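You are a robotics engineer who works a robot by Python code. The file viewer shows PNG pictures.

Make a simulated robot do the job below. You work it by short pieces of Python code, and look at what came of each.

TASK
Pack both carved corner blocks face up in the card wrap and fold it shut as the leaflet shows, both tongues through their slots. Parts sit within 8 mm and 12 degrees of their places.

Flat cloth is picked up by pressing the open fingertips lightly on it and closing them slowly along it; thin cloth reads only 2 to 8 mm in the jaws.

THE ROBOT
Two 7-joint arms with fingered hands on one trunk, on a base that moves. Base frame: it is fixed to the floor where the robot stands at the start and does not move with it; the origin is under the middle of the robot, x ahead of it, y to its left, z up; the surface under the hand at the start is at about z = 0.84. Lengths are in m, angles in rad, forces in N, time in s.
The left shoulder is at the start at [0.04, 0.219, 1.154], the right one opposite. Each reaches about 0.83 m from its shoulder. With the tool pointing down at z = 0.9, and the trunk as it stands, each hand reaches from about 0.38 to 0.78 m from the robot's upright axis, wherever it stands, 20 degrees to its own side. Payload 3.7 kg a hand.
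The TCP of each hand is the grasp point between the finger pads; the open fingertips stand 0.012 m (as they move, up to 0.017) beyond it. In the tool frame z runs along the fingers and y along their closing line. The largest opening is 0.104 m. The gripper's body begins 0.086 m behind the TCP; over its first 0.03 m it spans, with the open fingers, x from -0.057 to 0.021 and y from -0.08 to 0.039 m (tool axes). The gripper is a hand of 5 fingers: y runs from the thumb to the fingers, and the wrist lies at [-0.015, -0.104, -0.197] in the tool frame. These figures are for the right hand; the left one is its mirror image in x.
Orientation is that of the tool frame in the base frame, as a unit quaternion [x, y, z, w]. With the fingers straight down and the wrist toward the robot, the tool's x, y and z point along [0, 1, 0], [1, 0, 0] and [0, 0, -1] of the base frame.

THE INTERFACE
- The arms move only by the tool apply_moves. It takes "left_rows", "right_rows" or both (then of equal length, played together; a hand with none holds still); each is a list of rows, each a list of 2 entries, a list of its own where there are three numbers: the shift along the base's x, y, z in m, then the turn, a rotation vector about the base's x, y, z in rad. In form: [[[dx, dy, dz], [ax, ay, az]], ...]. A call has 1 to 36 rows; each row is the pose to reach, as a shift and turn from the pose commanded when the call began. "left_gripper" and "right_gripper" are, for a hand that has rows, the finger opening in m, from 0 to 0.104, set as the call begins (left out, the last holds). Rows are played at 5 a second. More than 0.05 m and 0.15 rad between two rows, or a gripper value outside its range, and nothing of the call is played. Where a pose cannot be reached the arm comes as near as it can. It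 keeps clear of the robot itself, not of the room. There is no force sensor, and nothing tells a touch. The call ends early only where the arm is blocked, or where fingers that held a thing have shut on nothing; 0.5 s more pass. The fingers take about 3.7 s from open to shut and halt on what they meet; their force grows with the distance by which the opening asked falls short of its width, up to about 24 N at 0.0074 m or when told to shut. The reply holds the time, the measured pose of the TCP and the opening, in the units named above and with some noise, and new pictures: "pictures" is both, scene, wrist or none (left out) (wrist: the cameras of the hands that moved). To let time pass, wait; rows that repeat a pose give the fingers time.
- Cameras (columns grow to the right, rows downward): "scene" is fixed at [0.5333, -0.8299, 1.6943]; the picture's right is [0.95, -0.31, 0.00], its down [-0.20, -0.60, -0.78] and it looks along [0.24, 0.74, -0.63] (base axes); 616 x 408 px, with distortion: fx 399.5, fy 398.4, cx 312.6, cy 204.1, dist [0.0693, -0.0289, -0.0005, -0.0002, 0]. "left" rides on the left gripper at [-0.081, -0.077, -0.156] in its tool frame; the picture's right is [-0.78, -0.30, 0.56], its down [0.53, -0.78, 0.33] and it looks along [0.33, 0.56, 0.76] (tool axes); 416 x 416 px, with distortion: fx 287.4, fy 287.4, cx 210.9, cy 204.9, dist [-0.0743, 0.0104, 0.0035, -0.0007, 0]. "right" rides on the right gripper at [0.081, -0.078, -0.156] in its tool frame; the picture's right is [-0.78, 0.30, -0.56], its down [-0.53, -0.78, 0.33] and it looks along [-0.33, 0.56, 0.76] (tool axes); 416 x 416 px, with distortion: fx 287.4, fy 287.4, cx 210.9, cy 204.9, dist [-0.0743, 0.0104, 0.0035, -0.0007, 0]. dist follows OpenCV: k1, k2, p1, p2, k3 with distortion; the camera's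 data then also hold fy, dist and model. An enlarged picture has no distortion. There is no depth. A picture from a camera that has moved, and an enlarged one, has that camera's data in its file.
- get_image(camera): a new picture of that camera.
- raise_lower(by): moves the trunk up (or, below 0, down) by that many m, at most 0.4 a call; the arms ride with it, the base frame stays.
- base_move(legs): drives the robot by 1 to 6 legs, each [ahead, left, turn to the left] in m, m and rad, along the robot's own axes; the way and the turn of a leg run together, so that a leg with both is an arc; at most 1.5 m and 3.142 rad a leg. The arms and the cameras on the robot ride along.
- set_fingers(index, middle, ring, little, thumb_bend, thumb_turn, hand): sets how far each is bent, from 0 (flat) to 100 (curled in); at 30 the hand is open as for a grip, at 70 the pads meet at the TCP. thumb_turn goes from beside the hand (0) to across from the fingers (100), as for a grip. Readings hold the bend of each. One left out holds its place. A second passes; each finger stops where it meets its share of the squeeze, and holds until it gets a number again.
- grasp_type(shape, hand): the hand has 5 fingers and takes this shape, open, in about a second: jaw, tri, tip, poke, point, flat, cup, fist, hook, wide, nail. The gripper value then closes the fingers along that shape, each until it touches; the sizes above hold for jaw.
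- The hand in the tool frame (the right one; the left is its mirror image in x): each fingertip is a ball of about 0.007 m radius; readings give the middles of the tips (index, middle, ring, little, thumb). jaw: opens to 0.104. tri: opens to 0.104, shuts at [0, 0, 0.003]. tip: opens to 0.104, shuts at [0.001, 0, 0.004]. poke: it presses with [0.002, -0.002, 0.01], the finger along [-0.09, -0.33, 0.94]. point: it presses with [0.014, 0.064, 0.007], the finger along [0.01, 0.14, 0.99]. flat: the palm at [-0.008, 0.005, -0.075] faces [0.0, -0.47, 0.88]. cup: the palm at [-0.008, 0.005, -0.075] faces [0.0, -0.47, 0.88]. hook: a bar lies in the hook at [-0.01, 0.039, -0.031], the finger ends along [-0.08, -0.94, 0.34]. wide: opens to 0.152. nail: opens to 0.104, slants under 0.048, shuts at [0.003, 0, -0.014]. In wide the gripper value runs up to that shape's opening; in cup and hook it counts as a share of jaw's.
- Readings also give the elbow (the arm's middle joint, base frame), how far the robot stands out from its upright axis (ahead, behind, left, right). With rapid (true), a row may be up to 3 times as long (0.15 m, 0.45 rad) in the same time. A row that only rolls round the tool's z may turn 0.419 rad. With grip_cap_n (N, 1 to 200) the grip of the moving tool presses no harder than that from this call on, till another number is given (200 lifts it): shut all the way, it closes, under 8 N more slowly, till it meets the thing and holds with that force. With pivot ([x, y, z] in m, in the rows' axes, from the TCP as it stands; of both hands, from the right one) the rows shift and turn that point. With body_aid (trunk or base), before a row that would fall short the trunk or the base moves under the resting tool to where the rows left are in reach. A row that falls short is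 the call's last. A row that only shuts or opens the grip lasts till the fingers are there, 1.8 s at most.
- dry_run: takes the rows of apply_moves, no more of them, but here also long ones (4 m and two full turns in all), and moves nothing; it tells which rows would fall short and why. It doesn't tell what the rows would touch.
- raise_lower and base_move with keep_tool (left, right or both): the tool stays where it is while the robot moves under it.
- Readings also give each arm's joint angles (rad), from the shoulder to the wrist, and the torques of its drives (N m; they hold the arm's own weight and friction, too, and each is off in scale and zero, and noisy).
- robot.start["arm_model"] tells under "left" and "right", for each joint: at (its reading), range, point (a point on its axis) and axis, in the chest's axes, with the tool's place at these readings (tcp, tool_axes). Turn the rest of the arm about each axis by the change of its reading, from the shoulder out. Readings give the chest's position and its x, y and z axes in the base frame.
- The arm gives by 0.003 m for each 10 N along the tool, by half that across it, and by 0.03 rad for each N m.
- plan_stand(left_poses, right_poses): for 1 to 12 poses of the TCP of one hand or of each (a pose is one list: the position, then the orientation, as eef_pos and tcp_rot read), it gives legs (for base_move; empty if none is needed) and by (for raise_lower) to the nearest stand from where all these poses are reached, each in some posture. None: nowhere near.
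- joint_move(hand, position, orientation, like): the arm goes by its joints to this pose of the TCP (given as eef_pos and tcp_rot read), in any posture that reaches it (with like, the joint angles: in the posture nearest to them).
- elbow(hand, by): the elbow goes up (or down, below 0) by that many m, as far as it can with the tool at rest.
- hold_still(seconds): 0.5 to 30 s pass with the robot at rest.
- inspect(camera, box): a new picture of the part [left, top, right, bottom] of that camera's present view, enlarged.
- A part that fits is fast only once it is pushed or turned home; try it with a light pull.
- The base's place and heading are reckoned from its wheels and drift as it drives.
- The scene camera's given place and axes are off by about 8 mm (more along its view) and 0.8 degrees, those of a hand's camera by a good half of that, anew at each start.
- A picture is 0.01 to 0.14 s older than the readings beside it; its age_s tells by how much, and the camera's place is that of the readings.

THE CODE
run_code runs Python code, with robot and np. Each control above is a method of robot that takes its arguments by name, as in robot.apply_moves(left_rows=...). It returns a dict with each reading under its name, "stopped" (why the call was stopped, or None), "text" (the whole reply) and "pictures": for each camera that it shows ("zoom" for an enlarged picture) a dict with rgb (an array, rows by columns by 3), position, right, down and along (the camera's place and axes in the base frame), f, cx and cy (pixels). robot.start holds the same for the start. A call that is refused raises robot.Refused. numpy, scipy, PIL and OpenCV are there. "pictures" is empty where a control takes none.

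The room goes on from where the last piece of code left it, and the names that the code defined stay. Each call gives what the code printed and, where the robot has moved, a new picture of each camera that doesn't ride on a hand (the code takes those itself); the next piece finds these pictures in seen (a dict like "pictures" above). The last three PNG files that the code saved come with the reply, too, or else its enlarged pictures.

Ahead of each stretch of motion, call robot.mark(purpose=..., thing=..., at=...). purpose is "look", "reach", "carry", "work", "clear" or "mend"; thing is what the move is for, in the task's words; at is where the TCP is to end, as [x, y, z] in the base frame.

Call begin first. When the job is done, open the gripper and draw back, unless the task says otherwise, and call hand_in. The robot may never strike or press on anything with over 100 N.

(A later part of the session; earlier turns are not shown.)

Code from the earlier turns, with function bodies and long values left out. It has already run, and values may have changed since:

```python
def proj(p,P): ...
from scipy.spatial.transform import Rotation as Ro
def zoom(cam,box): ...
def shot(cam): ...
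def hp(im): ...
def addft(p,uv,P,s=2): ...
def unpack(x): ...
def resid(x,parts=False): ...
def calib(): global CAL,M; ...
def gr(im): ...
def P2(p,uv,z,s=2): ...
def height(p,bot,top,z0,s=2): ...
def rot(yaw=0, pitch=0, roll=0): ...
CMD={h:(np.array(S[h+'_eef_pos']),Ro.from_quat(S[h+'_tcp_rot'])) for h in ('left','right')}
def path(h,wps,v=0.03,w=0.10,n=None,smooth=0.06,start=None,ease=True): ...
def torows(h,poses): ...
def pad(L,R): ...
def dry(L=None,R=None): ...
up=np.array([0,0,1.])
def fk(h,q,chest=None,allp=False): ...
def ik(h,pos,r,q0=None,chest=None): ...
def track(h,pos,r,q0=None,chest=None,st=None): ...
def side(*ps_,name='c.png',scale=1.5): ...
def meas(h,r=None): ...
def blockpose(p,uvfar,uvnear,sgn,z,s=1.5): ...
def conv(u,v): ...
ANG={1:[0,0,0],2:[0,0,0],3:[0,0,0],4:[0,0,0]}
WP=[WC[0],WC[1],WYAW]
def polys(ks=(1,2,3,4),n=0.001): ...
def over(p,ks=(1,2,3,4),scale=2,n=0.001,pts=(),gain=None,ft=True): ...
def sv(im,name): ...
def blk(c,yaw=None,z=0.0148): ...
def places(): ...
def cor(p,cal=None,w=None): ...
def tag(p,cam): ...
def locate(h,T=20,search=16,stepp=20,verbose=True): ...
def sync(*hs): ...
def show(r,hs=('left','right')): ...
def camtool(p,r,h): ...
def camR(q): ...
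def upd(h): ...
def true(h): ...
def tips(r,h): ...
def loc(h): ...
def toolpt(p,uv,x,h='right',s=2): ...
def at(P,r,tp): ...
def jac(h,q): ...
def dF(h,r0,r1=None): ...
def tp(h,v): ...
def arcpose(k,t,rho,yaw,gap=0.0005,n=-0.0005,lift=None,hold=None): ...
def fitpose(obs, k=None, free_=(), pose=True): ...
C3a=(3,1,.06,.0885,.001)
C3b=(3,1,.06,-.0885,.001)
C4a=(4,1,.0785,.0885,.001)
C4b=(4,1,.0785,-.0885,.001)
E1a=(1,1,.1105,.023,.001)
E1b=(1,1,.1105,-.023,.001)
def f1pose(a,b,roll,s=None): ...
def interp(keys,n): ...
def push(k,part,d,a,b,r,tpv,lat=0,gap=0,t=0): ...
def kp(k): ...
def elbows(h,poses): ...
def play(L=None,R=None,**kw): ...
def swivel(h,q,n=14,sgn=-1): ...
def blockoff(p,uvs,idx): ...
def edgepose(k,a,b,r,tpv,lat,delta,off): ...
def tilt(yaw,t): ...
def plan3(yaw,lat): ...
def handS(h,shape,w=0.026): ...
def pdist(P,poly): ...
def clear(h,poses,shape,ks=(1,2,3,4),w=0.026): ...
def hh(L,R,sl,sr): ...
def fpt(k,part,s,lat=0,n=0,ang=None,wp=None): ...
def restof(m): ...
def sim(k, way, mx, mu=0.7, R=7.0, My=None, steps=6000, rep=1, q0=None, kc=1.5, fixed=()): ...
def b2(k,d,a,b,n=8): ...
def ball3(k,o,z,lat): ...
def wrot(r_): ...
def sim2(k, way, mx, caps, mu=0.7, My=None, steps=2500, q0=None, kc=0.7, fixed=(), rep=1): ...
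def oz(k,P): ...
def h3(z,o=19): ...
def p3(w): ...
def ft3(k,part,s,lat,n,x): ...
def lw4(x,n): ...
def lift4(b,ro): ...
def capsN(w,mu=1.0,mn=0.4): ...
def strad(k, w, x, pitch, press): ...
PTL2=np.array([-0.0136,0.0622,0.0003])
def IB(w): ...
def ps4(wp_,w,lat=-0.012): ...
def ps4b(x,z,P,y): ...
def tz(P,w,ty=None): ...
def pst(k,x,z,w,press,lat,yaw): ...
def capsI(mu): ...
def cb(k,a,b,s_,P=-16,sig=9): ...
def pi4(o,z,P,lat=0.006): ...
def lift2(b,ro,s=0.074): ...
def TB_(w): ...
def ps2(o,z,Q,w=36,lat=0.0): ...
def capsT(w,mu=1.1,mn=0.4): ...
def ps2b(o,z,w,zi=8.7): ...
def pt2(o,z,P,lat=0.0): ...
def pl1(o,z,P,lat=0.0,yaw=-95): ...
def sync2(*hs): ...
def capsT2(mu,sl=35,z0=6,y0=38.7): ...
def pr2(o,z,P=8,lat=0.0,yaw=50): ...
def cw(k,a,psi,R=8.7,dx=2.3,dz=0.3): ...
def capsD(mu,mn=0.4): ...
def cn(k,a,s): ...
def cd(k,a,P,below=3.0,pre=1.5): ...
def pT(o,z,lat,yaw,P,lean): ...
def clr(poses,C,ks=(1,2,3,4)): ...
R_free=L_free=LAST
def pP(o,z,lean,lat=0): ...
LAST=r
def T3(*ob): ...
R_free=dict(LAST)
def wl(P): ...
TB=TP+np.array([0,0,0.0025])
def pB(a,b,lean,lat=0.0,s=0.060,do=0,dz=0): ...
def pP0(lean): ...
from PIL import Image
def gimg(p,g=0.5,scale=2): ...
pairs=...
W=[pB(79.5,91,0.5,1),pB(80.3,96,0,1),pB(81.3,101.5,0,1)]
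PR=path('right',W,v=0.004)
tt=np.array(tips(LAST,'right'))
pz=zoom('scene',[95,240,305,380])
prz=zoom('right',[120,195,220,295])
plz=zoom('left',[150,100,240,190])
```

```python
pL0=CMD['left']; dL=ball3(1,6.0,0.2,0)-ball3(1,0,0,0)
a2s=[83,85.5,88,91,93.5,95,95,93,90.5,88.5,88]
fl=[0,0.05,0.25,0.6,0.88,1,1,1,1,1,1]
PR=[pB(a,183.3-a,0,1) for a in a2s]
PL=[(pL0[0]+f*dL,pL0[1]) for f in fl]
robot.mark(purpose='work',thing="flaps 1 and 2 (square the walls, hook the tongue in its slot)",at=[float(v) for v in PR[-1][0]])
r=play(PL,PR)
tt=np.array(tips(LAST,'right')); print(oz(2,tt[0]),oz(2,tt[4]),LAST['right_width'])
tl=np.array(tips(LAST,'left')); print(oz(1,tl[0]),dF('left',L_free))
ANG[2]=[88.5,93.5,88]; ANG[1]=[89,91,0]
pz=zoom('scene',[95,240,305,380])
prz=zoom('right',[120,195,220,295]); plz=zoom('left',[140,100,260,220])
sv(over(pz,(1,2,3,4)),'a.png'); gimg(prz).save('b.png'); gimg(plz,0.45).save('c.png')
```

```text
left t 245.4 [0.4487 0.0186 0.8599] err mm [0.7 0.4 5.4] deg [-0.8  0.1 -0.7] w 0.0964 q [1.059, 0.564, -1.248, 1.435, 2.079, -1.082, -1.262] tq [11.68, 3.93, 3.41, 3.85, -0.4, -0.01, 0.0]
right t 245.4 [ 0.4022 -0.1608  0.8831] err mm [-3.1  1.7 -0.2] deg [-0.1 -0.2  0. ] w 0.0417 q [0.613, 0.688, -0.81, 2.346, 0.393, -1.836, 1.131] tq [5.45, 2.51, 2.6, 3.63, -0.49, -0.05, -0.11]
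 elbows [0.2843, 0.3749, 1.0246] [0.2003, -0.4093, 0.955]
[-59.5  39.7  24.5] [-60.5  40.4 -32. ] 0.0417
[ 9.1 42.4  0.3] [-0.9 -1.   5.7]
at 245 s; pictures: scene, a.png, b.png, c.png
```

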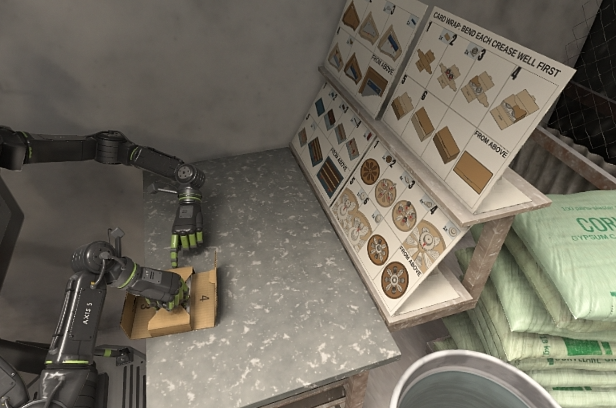

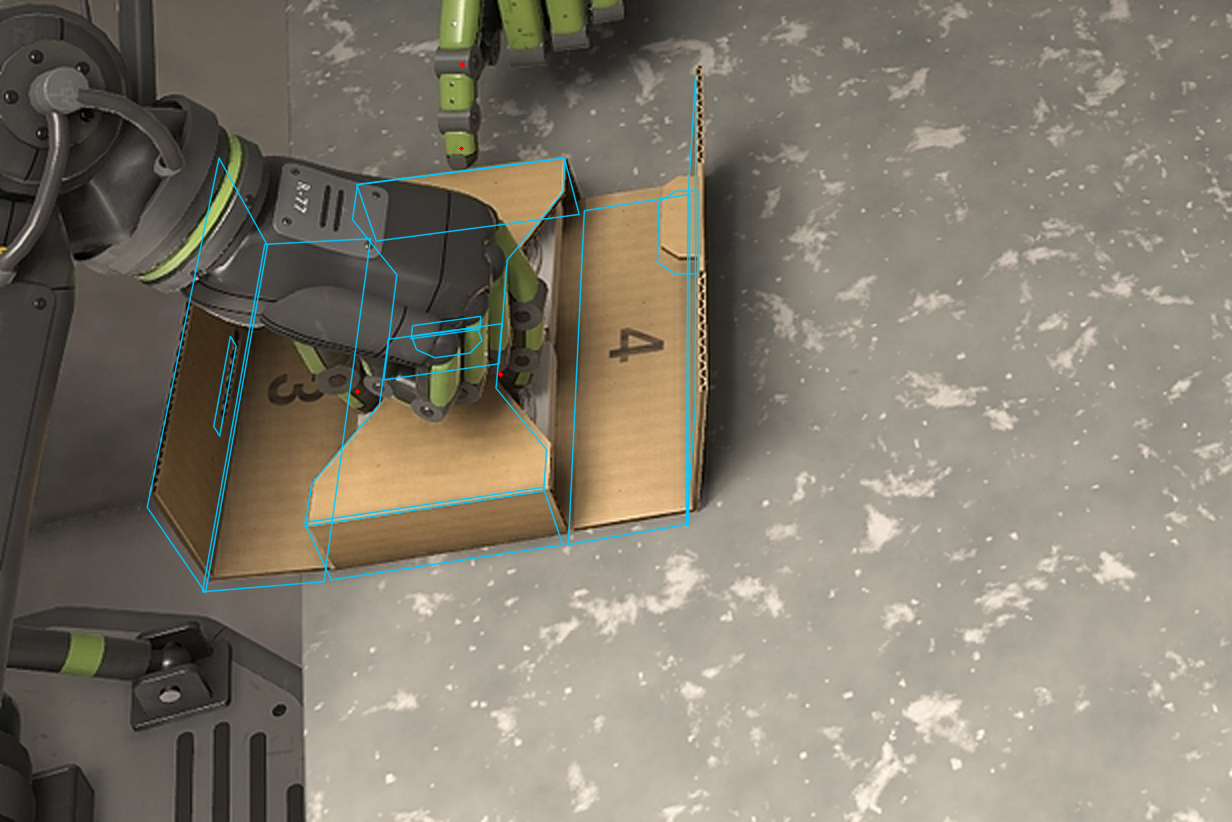

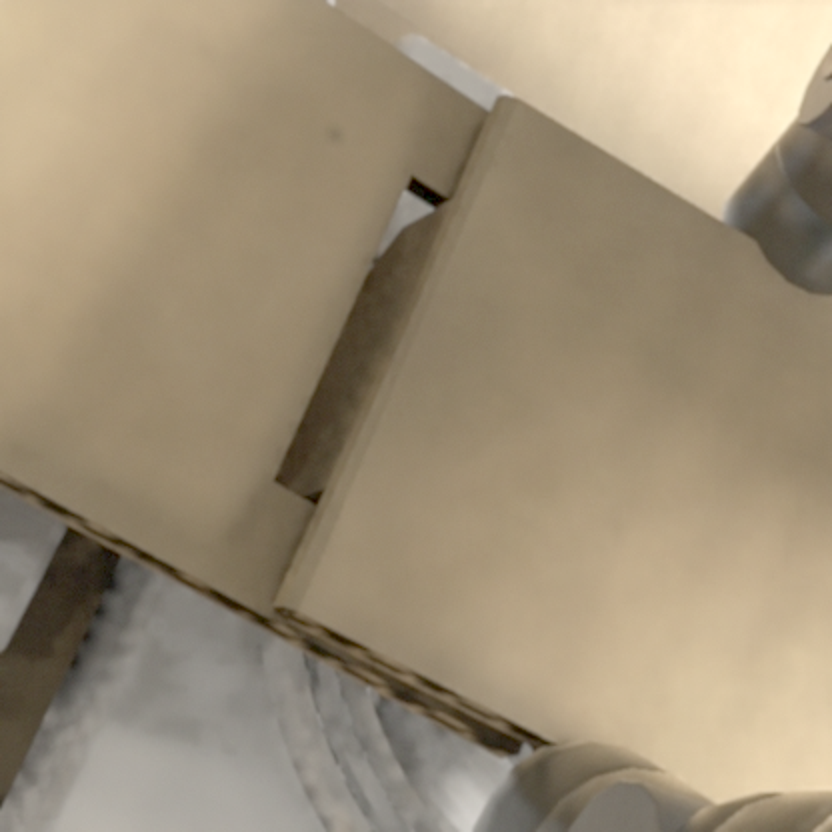

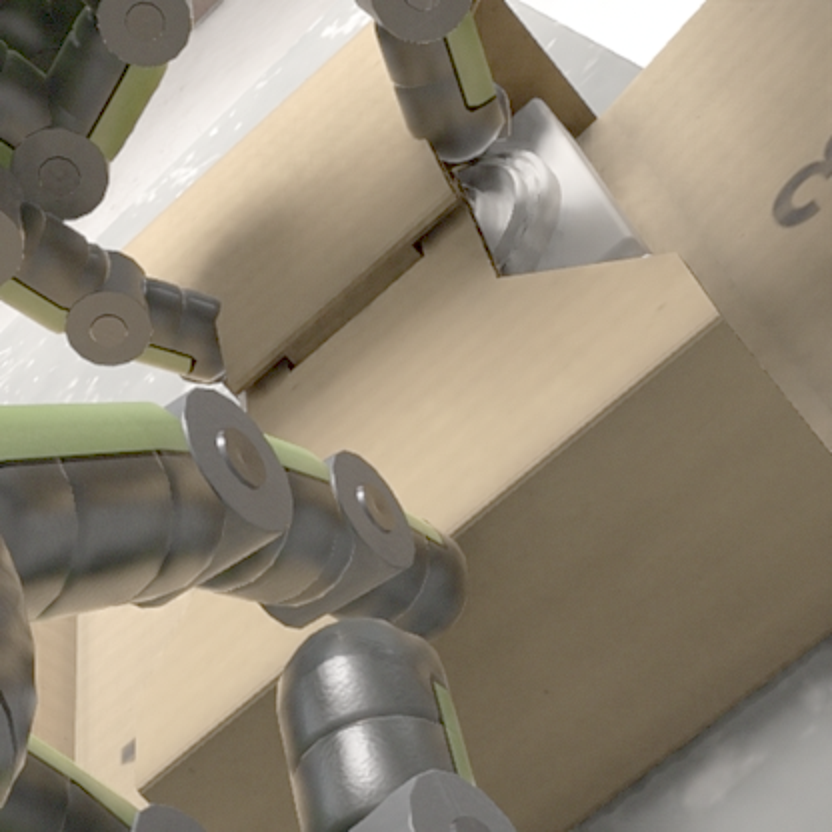

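```python
pr=shot('right'); pl=shot('left')
gimg(pz,0.8).save('a.png'); gimg(pr,0.7).save('b.png'); gimg(pl,0.7).save('c.png')
print(C3a,C3b,C4a,C4b,E1a,E1b)
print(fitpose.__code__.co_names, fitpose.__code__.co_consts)
```

```text
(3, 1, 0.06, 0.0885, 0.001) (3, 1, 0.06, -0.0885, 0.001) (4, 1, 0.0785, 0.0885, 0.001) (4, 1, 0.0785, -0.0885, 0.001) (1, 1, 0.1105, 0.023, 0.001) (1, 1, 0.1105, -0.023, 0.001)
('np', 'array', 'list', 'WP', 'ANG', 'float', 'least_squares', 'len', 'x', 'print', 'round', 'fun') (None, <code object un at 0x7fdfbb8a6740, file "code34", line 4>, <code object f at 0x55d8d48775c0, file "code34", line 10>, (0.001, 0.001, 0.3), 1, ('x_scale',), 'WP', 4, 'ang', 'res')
at 245 s; pictures: a.png, b.png, c.png
```

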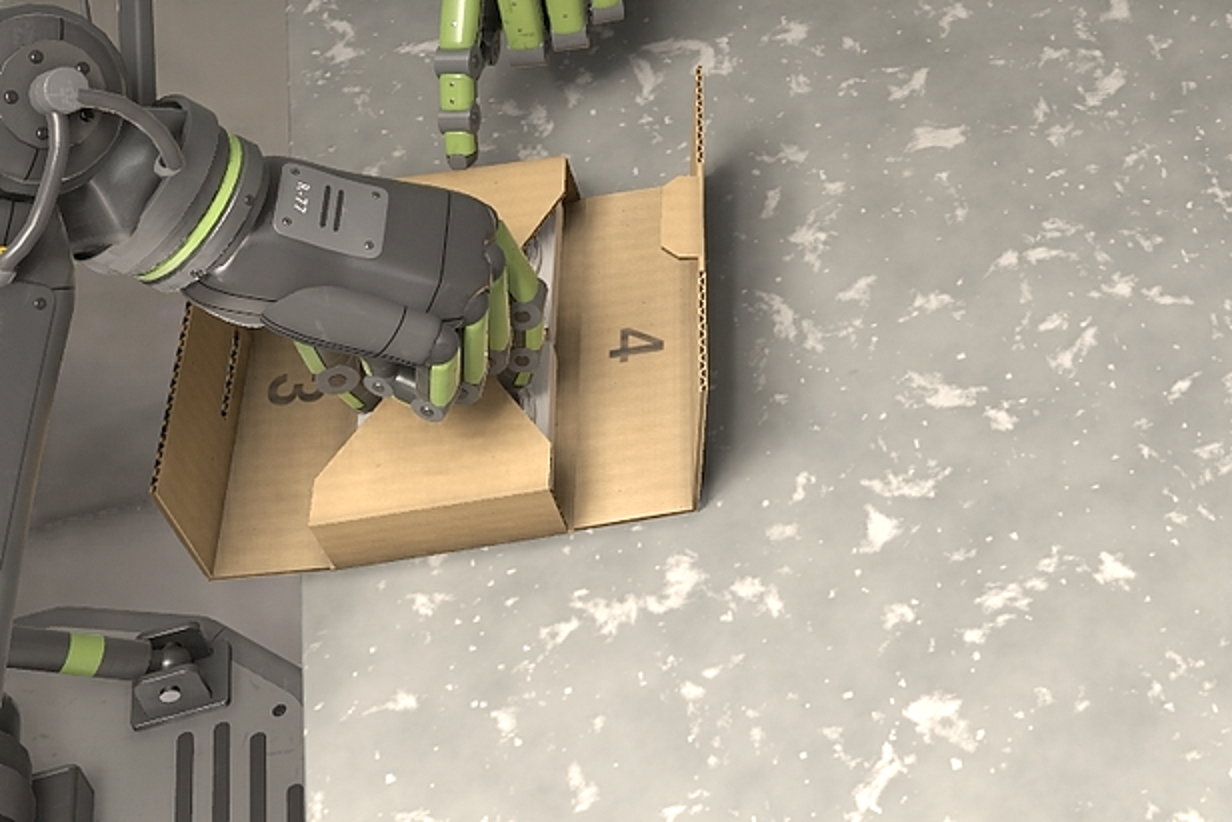

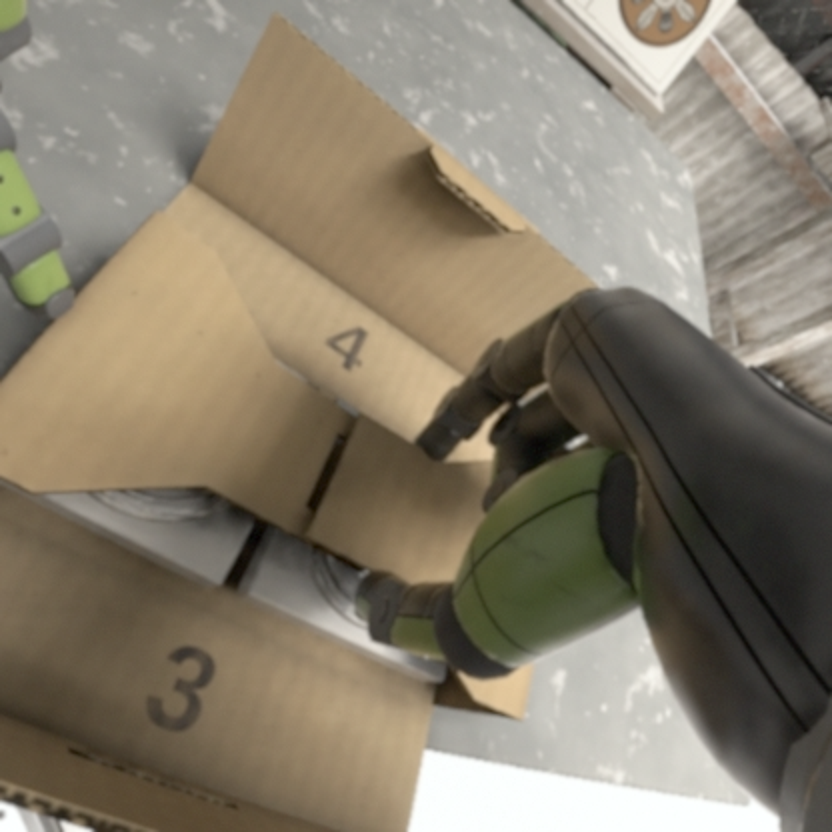

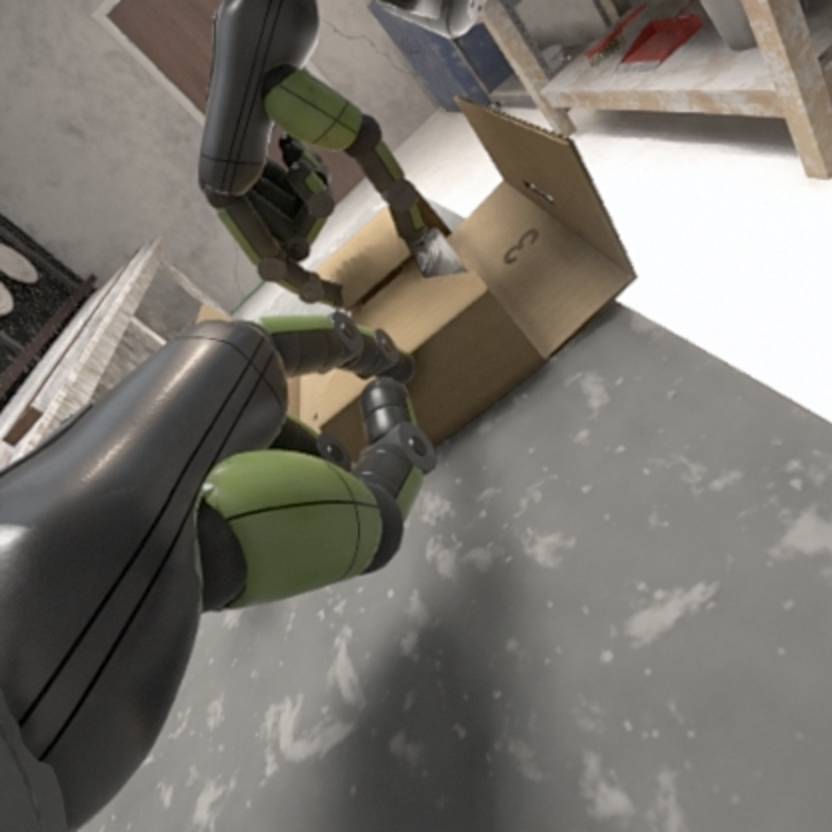

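```python
print(wl(fpt(*C3a)),wl(fpt(*C4a)),wl(fpt(2,0,0.0417,0.045)),wl(fpt(1,0,0.038,0.045)))
s3=1 if wl(fpt(*C3a))[1]>0 else -1; s4=1 if wl(fpt(*C4a))[1]>0 else -1
s2=1 if wl(fpt(2,0,0.0417,0.045))[0]>0 else -1; s1=1 if wl(fpt(1,0,0.038,0.045))[0]>0 else -1
obs=[(pz,(153,491),(3,1,0.06,-s3*0.0885,0)),(pz,(211,579),(3,0,0.045,-s3*0.0885,0)),(pz,(699,66),(4,1,0.0785,s4*0.0885,0)),(pz,(704,391),(4,1,0.0785,-s4*0.0885,0)),(pz,(696,510),(4,0,0.048,-s4*0.0885,0)),
(pz,(567,533),(2,0,0,s2*0.045,-0.001)),(pz,(333,568),(2,0,0,-s2*0.045,-0.001)),(pz,(551,489),(2,0,0.0424,s2*0.045,-0.0007)),(pz,(309,525),(2,0,0.0424,-s2*0.045,-0.0007)),
(pr,(274,15),(4,1,0.0785,s4*0.0885,0.001)),(pr,(192,181),(4,0,0.047,s4*0.0885,0.001)),(pr,(523,716),(2,0,0.0424,-s2*0.045,-0.0007)),
(pl,(456,97),(3,1,0.06,-s3*0.0885,0.001)),(pl,(636,276),(3,0,0.045,s3*0.0885,0))]
fitpose(obs,2,(0,))
fitpose([(pz,(567,157),(1,0,0.0387,s1*0.045,-0.0007)),(pr,(160,210),(1,0,0.0387,s1*0.045,-0.0007)),(pl,(489,290),(1,0,0.0387,-s1*0.045,-0.0007))],1,(0,),pose=False)
print(WP,ANG)
```

```text
[-96.4  88.5  65.3] [108.8  88.5  79. ] [ 45.  -89.6  41.7] [45.  89.2 38. ]
WP [ 0.4106 -0.126  -7.335 ] ang [80.4 93.5 88. ] res [-0.3  1.1 -0.4  0.1  0.  -0.7 -0.5 -0.6 -1.  -0.3  0.3  0.3  1.7  0.8 -1.1 -0.3  0.1 -0.   1.1 -2.2  0.2 -0.1  0.5  0.1  0.2 -0.   0.4  0.7]
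WP [ 0.4106 -0.126  -7.335 ] ang [101.3  91.    0. ] res [-0.6  0.1 -0.  -0.1 -0.1  0.1]
[np.float64(0.4105678712849599), np.float64(-0.12595744252283841), np.float64(-7.334956634647085)] {1: [np.float64(101.34389231731184), 91, 0], 2: [np.float64(80.38769703265123), 93.5, 88], 3: [7, 78, 0], 4: [2, np.float64(77.45826807938415), np.float64(89.0050034822213)]}
at 245 s; pictures: none, as the robot has not moved
```

```python
print('cmd',oz(1,CMD['left'][0]+CMD['left'][1].apply(PTL2)),'meas',oz(1,np.array(LAST['left_eef_pos'])+Ro.from_quat(LAST['left_tcp_rot']).apply(PTL2)),oz(1,np.array(tips(LAST,'left'))[0]),PTL2,LAST['left_fingertips'][0])
print('corner',oz(1,fpt(1,0,0.038)))
print('right cmd',oz(2,CMD['right'][0]+CMD['right'][1].apply(TB)),'model',oz(2,fpt(2,1,0.060,ang=[80.4,102,88])))
print((CMD['left'][1]*pl1(0,0,20)[1].inv()).as_rotvec()*57.3)
```

```text
cmd [ 2.2 35.9 -0.3] meas [ 0.1 42.2  0.3] [ 2.8 42.4 -0.4] [-0.0136  0.0622  0.0003] [-0.0136, 0.0628, 0.0002]
corner [-7.5 37.3 -0. ]
right cmd [-52.   38.2  -0.6] model [-53.   38.6   0. ]
[ 0.      0.     -0.3699]
at 245 s; pictures: none, as the robot has not moved
```

```python
WL=[pl1(6,41,20),pl1(10.5,36,20),pl1(12,20,20),pl1(10.5,9.5,20)]
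PL=path('left',WL,v=0.01)
robot.mark(purpose='mend',thing='end walls of the card wrap (stop the base, square the walls)',at=[float(v) for v in WL[-1][0]])
a2s=[81,83,86,90,94,97,99,99.5]
PR=[CMD['right']]*len(PL)+[pB(a,183.3-a,0,0) for a in a2s]
PL=PL+[PL[-1]]*len(a2s)
r=play(PL,PR)
tt=np.array(tips(LAST,'right')); print(oz(2,tt[0]),oz(2,tt[4]),LAST['right_width'])
tl=np.array(tips(LAST,'left')); print(oz(1,tl[0]),dF('left',L_free))
ANG[2]=[99.5,83,88]; ANG[1]=[82,98,0]
pz=zoom('scene',[95,240,305,380]); pr=shot('right'); pl=shot('left')
sv(over(pz,(1,2,3,4)),'a.png'); sv(over(pr,(1,2)),'b.png'); sv(over(pl,(1,2,3)),'c.png')
```

```text
left t 248.1 [0.4488 0.03   0.8286] err mm [-0.2  3.5  0.5] deg [-0.2 -0.2 -0.7] w 0.0964 q [1.009, 0.565, -1.244, 1.395, 2.059, -1.079, -1.321] tq [12.26, 1.37, 4.56, 5.36, 0.99, 0.37, 0.11]
right t 248.1 [ 0.4057 -0.1503  0.8831] err mm [-2.  -2.3  0.3] deg [-0.3 -0.1 -0.1] w 0.0401 q [0.632, 0.644, -0.834, 2.325, 0.372, -1.859, 1.129] tq [6.73, -0.99, 2.13, 4.04, -0.25, 1.6, 0.11]
 elbows [0.2784, 0.3731, 1.0142] [0.2061, -0.3978, 0.9522]
[-62.5  39.6  25.2] [-61.9  40.8 -31.3] 0.0401
[14.4 10.2 -2. ] [0.7 3.6 1.8]
at 248 s; pictures: scene, a.png, b.png, c.png
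```

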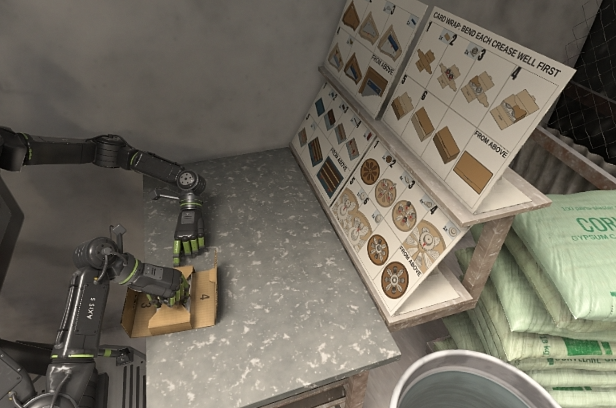

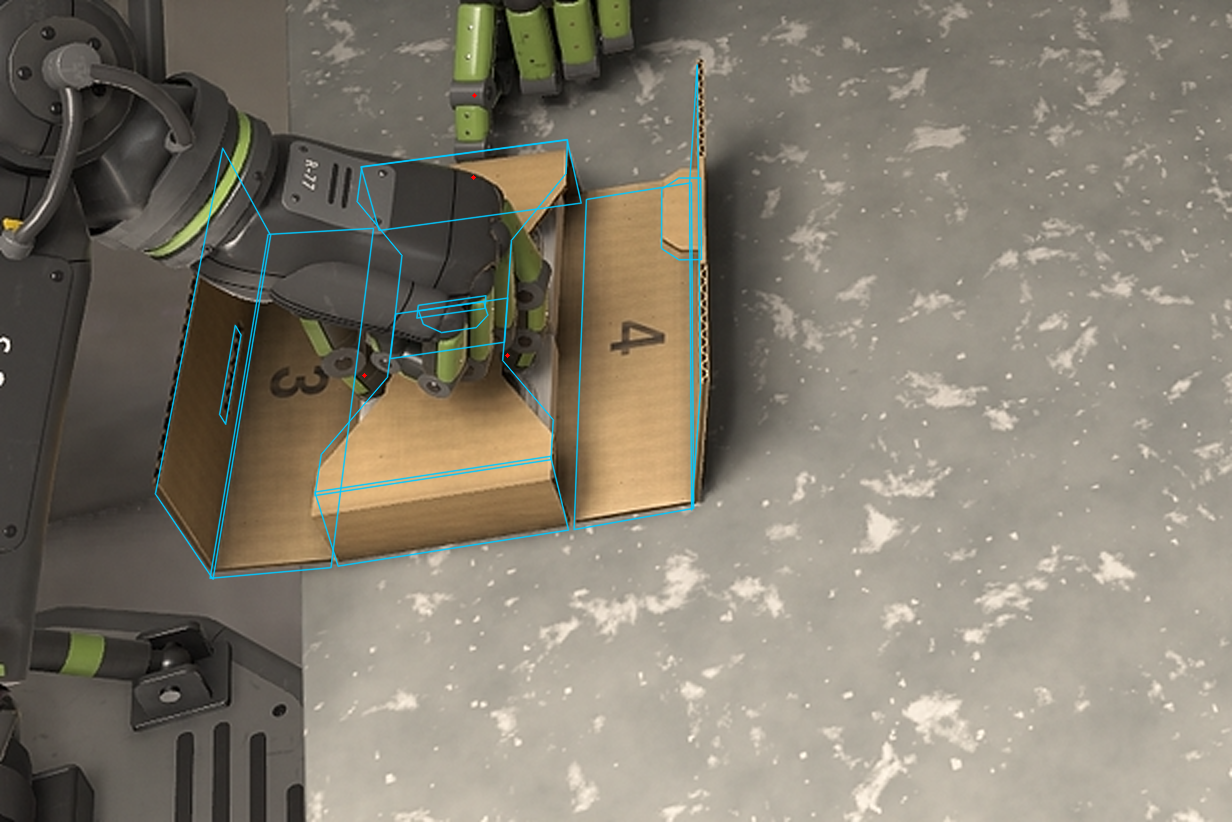

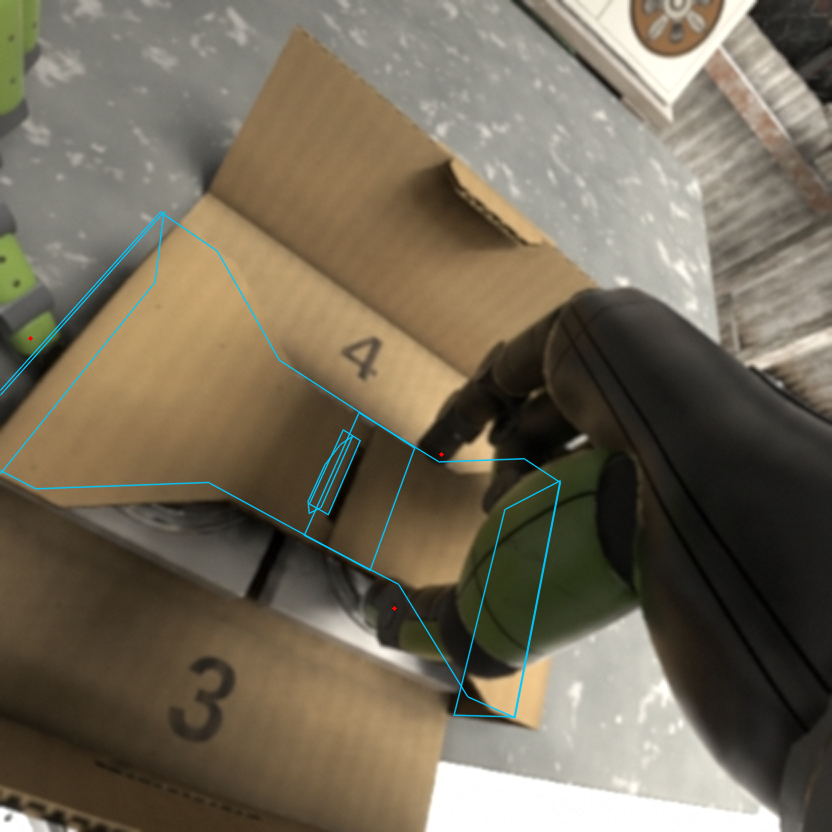

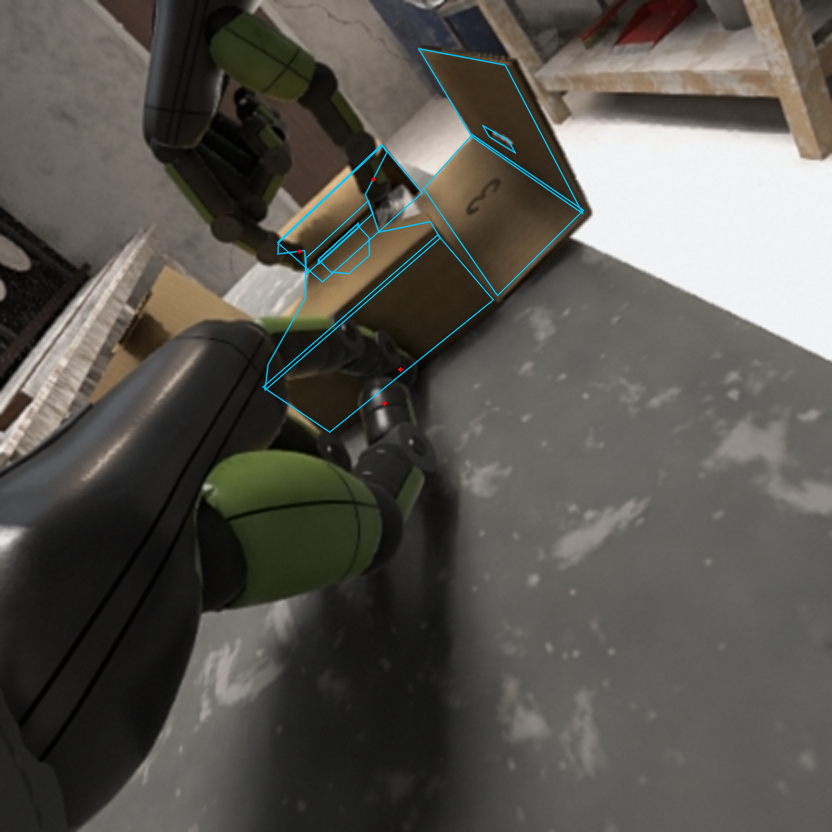

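```python
prz=zoom('right',[90,200,240,350]); plz=zoom('left',[140,70,240,170]); pz2=zoom('scene',[190,260,280,345])
gimg(prz,0.45).save('a.png'); gimg(plz,0.45).save('b.png'); gimg(zoom('scene',[135,275,225,345]),0.7).save('c.png')
print(dF('right',R_free))
```

```text
[ 2.6 -6.6 -6.1]
at 248 s; pictures: a.png, b.png, c.png
```

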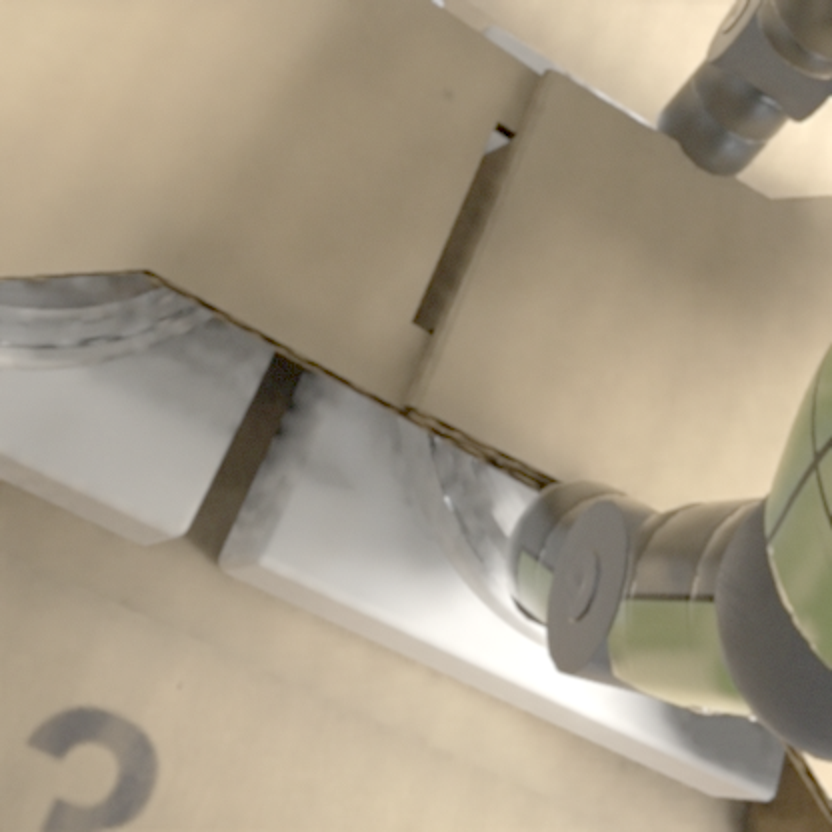

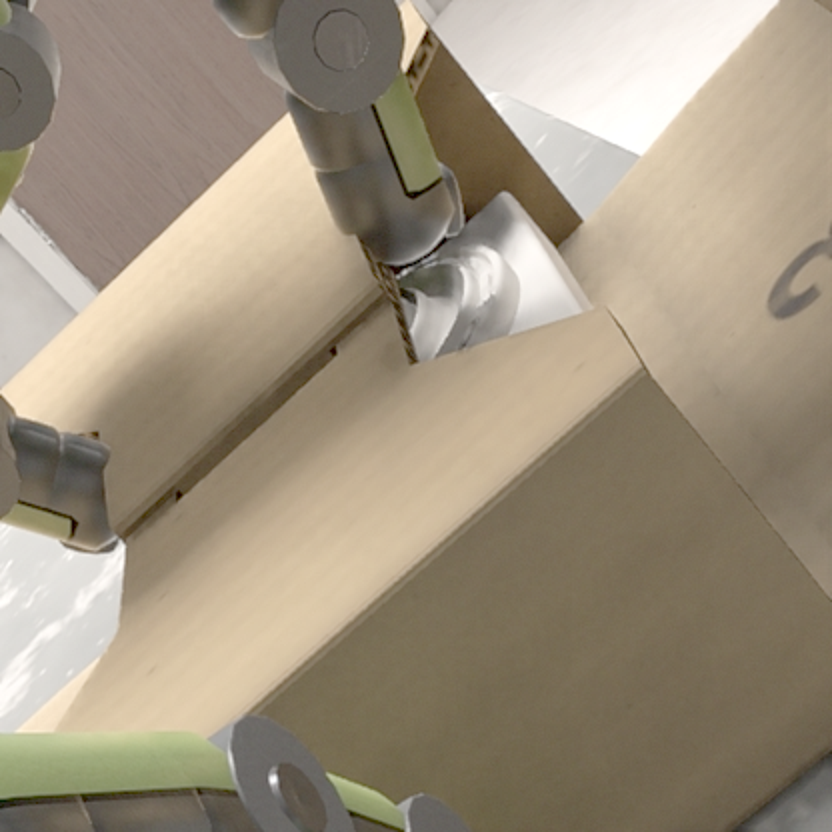

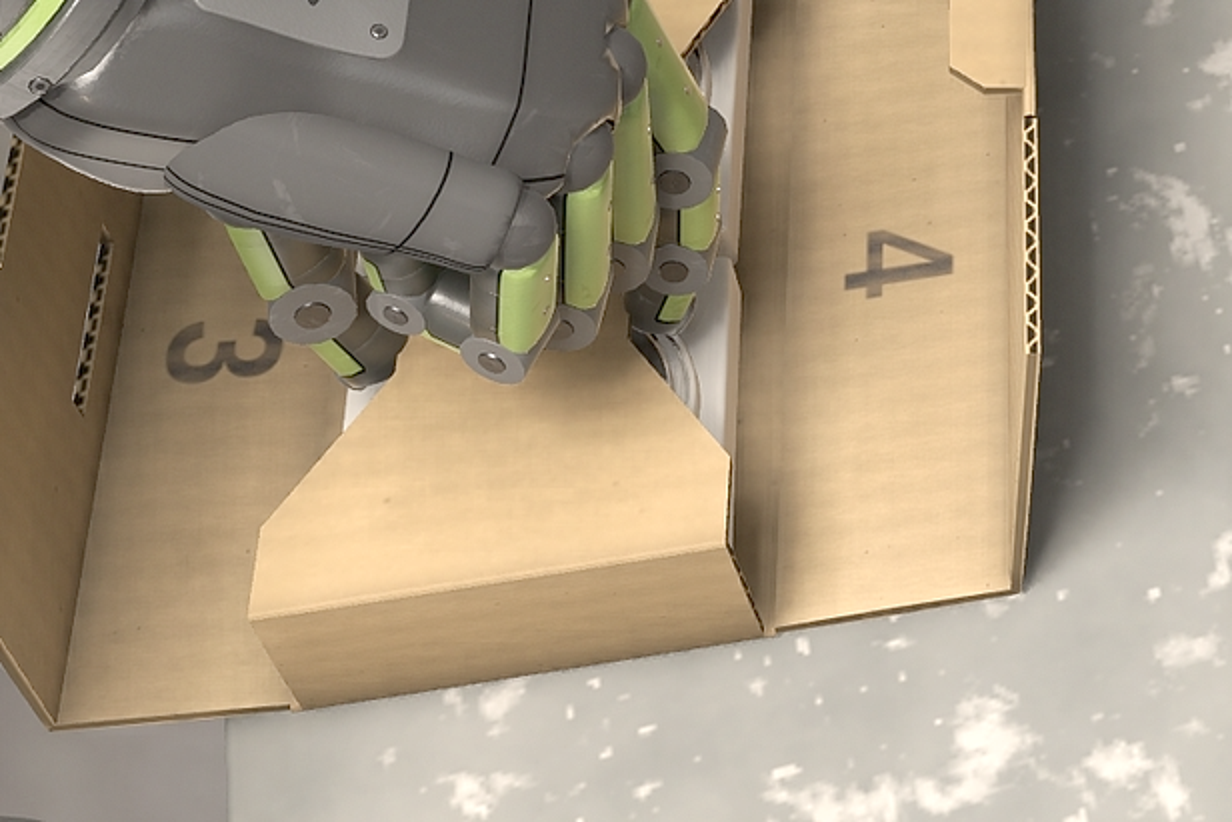

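```python
pz3=zoom('scene',[135,275,225,345])
obs=[(pz3,(55,727),(3,0,0.045,-s3*0.0885,0)),(pz,(701,60),(4,1,0.0785,s4*0.0885,0)),(pz3,(1033,353),(4,1,0.0785,-s4*0.0885,0)),(pz3,(1016,592),(4,0,0.048,-s4*0.0885,0)),
(pz3,(762,636),(2,0,0,s2*0.045,-0.001)),(pz3,(300,711),(2,0,0,-s2*0.045,-0.001)),(pz3,(727,546),(2,0,0.0424,s2*0.045,-0.0007)),(pz3,(248,621),(2,0,0.0424,-s2*0.045,-0.0007)),
(pr,(298,26),(4,1,0.0785,s4*0.0885,0.001)),(pr,(211,191),(4,0,0.047,s4*0.0885,0.001)),(pr,(538,727),(2,0,0.0424,-s2*0.045,-0.0007)),
(prz,(545,70),(2,1,0.0887,s2*0.023,-0.001)),(prz,(408,407),(2,1,0.0887,-s2*0.023,-0.001))]
fitpose(obs,2,(0,1))
fitpose([(pz,(569,148),(1,0,0.0387,s1*0.045,-0.0007)),(prz,(148,269),(1,1,0.0553,-s1*0.023,-0.001)),(plz,(416,362),(1,1,0.0553,-s1*0.023,-0.001)),(prz,(414,321),(1,1,0.0842,-s1*0.0139,-0.001)),(prz,(499,123),(1,1,0.0842,s1*0.0139,-0.001)),(plz,(337,356),(1,1,0.0842,-s1*0.0139,-0.001)),(plz,(180,500),(1,1,0.0842,s1*0.0139,-0.001)),(plz,(647,372),(1,0,0.0387,-s1*0.045,-0.0007))],1,(0,1),pose=False)
print('root',wl(fpt(2,1,0.0887)),'tongue tip',wl(fpt(2,2,0.016)),'slot',wl(fpt(1,1,0.0842)),wl(fpt(1,1,0.091)),'tip1',wl(fpt(1,1,0.1105)))
print(wl(T3((prz,414,321),(plz,337,356))),wl(T3((prz,499,123),(plz,180,500))))
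H0=fpt(1,0,0)[2]
for nm,uv,z in [('L bot',(146,546),1),('R bot',(712,797),1)]:
    print(nm,wl(P2(prz,uv,H0+z/1000)))
for z in (16,18,20,22,24):
    print(z,wl(P2(prz,(186,535),H0+z/1000)),wl(P2(prz,(220,568),H0+z/1000)),wl(P2(prz,(773,800),H0+z/1000)))
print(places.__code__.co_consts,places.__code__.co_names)
```

```text
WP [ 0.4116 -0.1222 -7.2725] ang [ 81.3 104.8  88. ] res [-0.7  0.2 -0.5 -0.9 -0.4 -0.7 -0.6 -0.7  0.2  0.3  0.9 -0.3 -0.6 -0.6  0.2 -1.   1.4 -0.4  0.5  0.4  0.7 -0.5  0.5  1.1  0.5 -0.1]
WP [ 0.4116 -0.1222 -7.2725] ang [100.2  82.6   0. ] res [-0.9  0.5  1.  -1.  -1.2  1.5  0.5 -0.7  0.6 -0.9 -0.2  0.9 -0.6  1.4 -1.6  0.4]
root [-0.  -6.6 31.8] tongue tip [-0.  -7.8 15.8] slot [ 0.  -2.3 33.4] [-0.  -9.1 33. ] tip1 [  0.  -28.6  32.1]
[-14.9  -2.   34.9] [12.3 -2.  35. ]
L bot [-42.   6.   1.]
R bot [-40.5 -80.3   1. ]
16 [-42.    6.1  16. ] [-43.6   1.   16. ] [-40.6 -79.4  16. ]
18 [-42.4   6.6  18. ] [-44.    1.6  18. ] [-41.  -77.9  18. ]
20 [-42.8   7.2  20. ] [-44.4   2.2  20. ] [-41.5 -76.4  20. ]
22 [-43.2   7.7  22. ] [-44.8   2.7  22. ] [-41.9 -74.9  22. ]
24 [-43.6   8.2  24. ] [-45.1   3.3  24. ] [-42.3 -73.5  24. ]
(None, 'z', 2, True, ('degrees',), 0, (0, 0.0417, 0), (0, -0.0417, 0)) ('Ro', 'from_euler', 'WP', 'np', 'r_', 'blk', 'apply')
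at 248 s; pictures: 907_zoom.png
```

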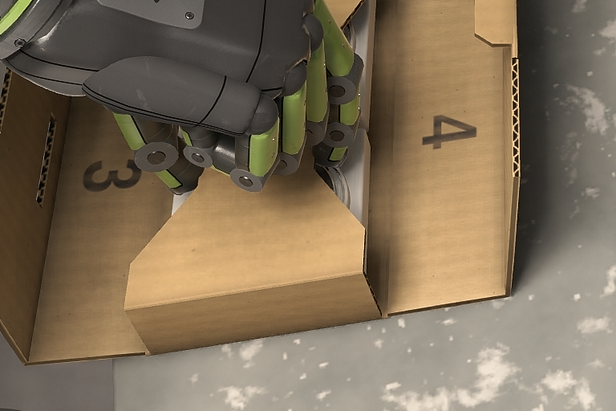

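```python
prs=zoom('right',[150,205,220,275]); pls=zoom('left',[140,100,200,160])
gimg(prs,0.45).save('a.png'); gimg(pls,0.45).save('b.png')
for t in (100,88,75,60,45):
    print(t,[np.round(2*np.array(proj(cor(prs),fpt(2,2,s_,s2*l_,-0.001,ang=[82.5,100.5,t]))).ravel()) for s_,l_ in [(0,0.0133),(0.009,0.0133),(0.016,0.0072)]])
print(np.round(2*np.array(proj(cor(prs),fpt(2,1,0.0887,s2*0.023,-0.001,ang=[82.5,100.5,88])))),np.round(2*np.array(proj(cor(prs),fpt(1,1,0.0842,s1*0.0139,-0.001)))))
```

```text
100 [array([400., 207.]), array([355., 268.]), array([286., 398.])]
88 [array([401., 206.]), array([328., 252.]), array([237., 371.])]
75 [array([404., 205.]), array([303., 232.]), array([191., 338.])]
60 [array([407., 204.]), array([281., 208.]), array([148., 298.])]
45 [array([411., 205.]), array([268., 184.]), array([118., 257.])]
[481.  72.] [356. 191.]
at 248 s; pictures: a.png, b.png
```

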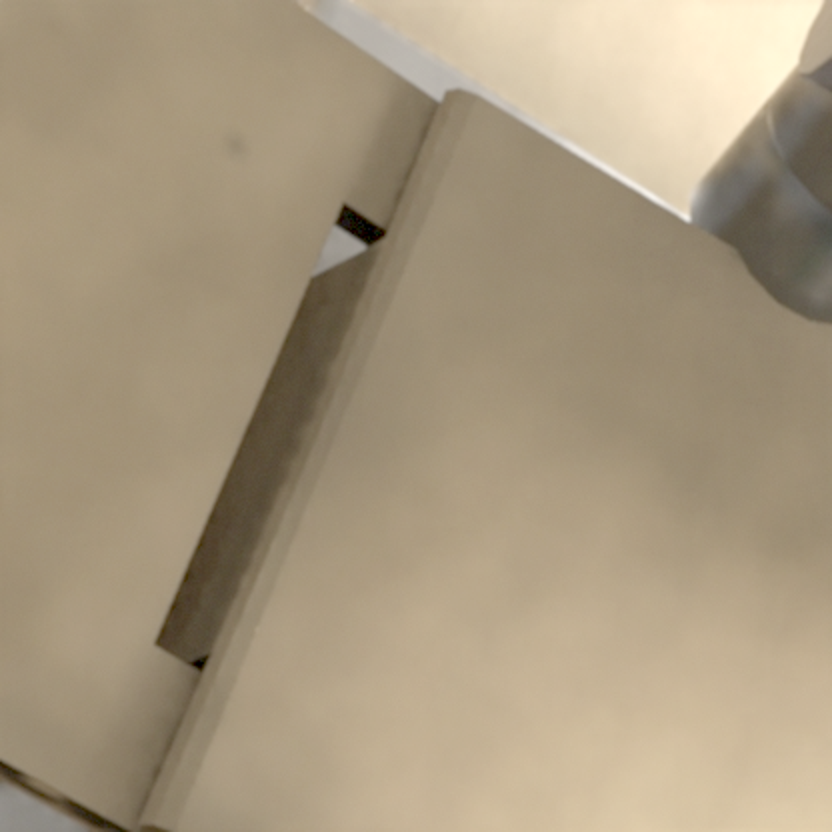

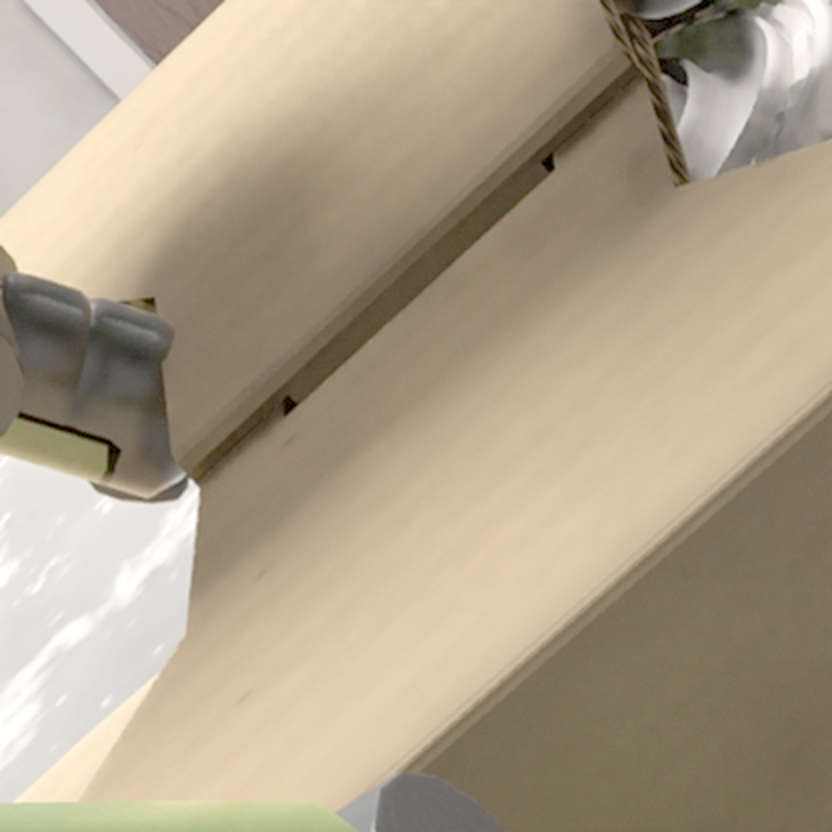

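```python
c0=CMD['right']
PR=[(c0[0]+up*d,c0[1]) for d in (0.001,0.003,0.005,0.006)]
r=play(None,PR)
tt=np.array(tips(LAST,'right')); print(oz(2,tt[0]),oz(2,tt[4]),LAST['right_width'],dF('right',R_free))
tl=np.array(tips(LAST,'left')); print(oz(1,tl[0]),dF('left',L_free))
ANG[2]=[90,90,88]; ANG[1]=[90,90,0]
pz=zoom('scene',[95,240,305,380]); pr=shot('right'); pl=shot('left')
sv(over(pz,(1,2,3,4)),'a.png'); sv(over(pr,(1,2)),'b.png'); sv(over(pl,(1,2,3)),'c.png')
```

```text
right t 249.3 [ 0.4067 -0.1485  0.8886] err mm [-1.  -0.5 -0.2] deg [-0.2 -0.1  0.1] w 0.0401 q [0.642, 0.639, -0.827, 2.328, 0.384, -1.876, 1.126] tq [7.09, -0.55, 2.65, 4.33, -0.51, 1.38, 0.06]
 elbows [0.2785, 0.3711, 1.0149] [0.2099, -0.3939, 0.9524]
[-60.5  45.   25.4] [-61.6  45.3 -31.6] 0.0401 [ 3.2 -5.2 -8.1]
[10.1 10.4 -1.7] [-0.   4.8  1.1]
at 249 s; pictures: scene, a.png, b.png, c.png
```

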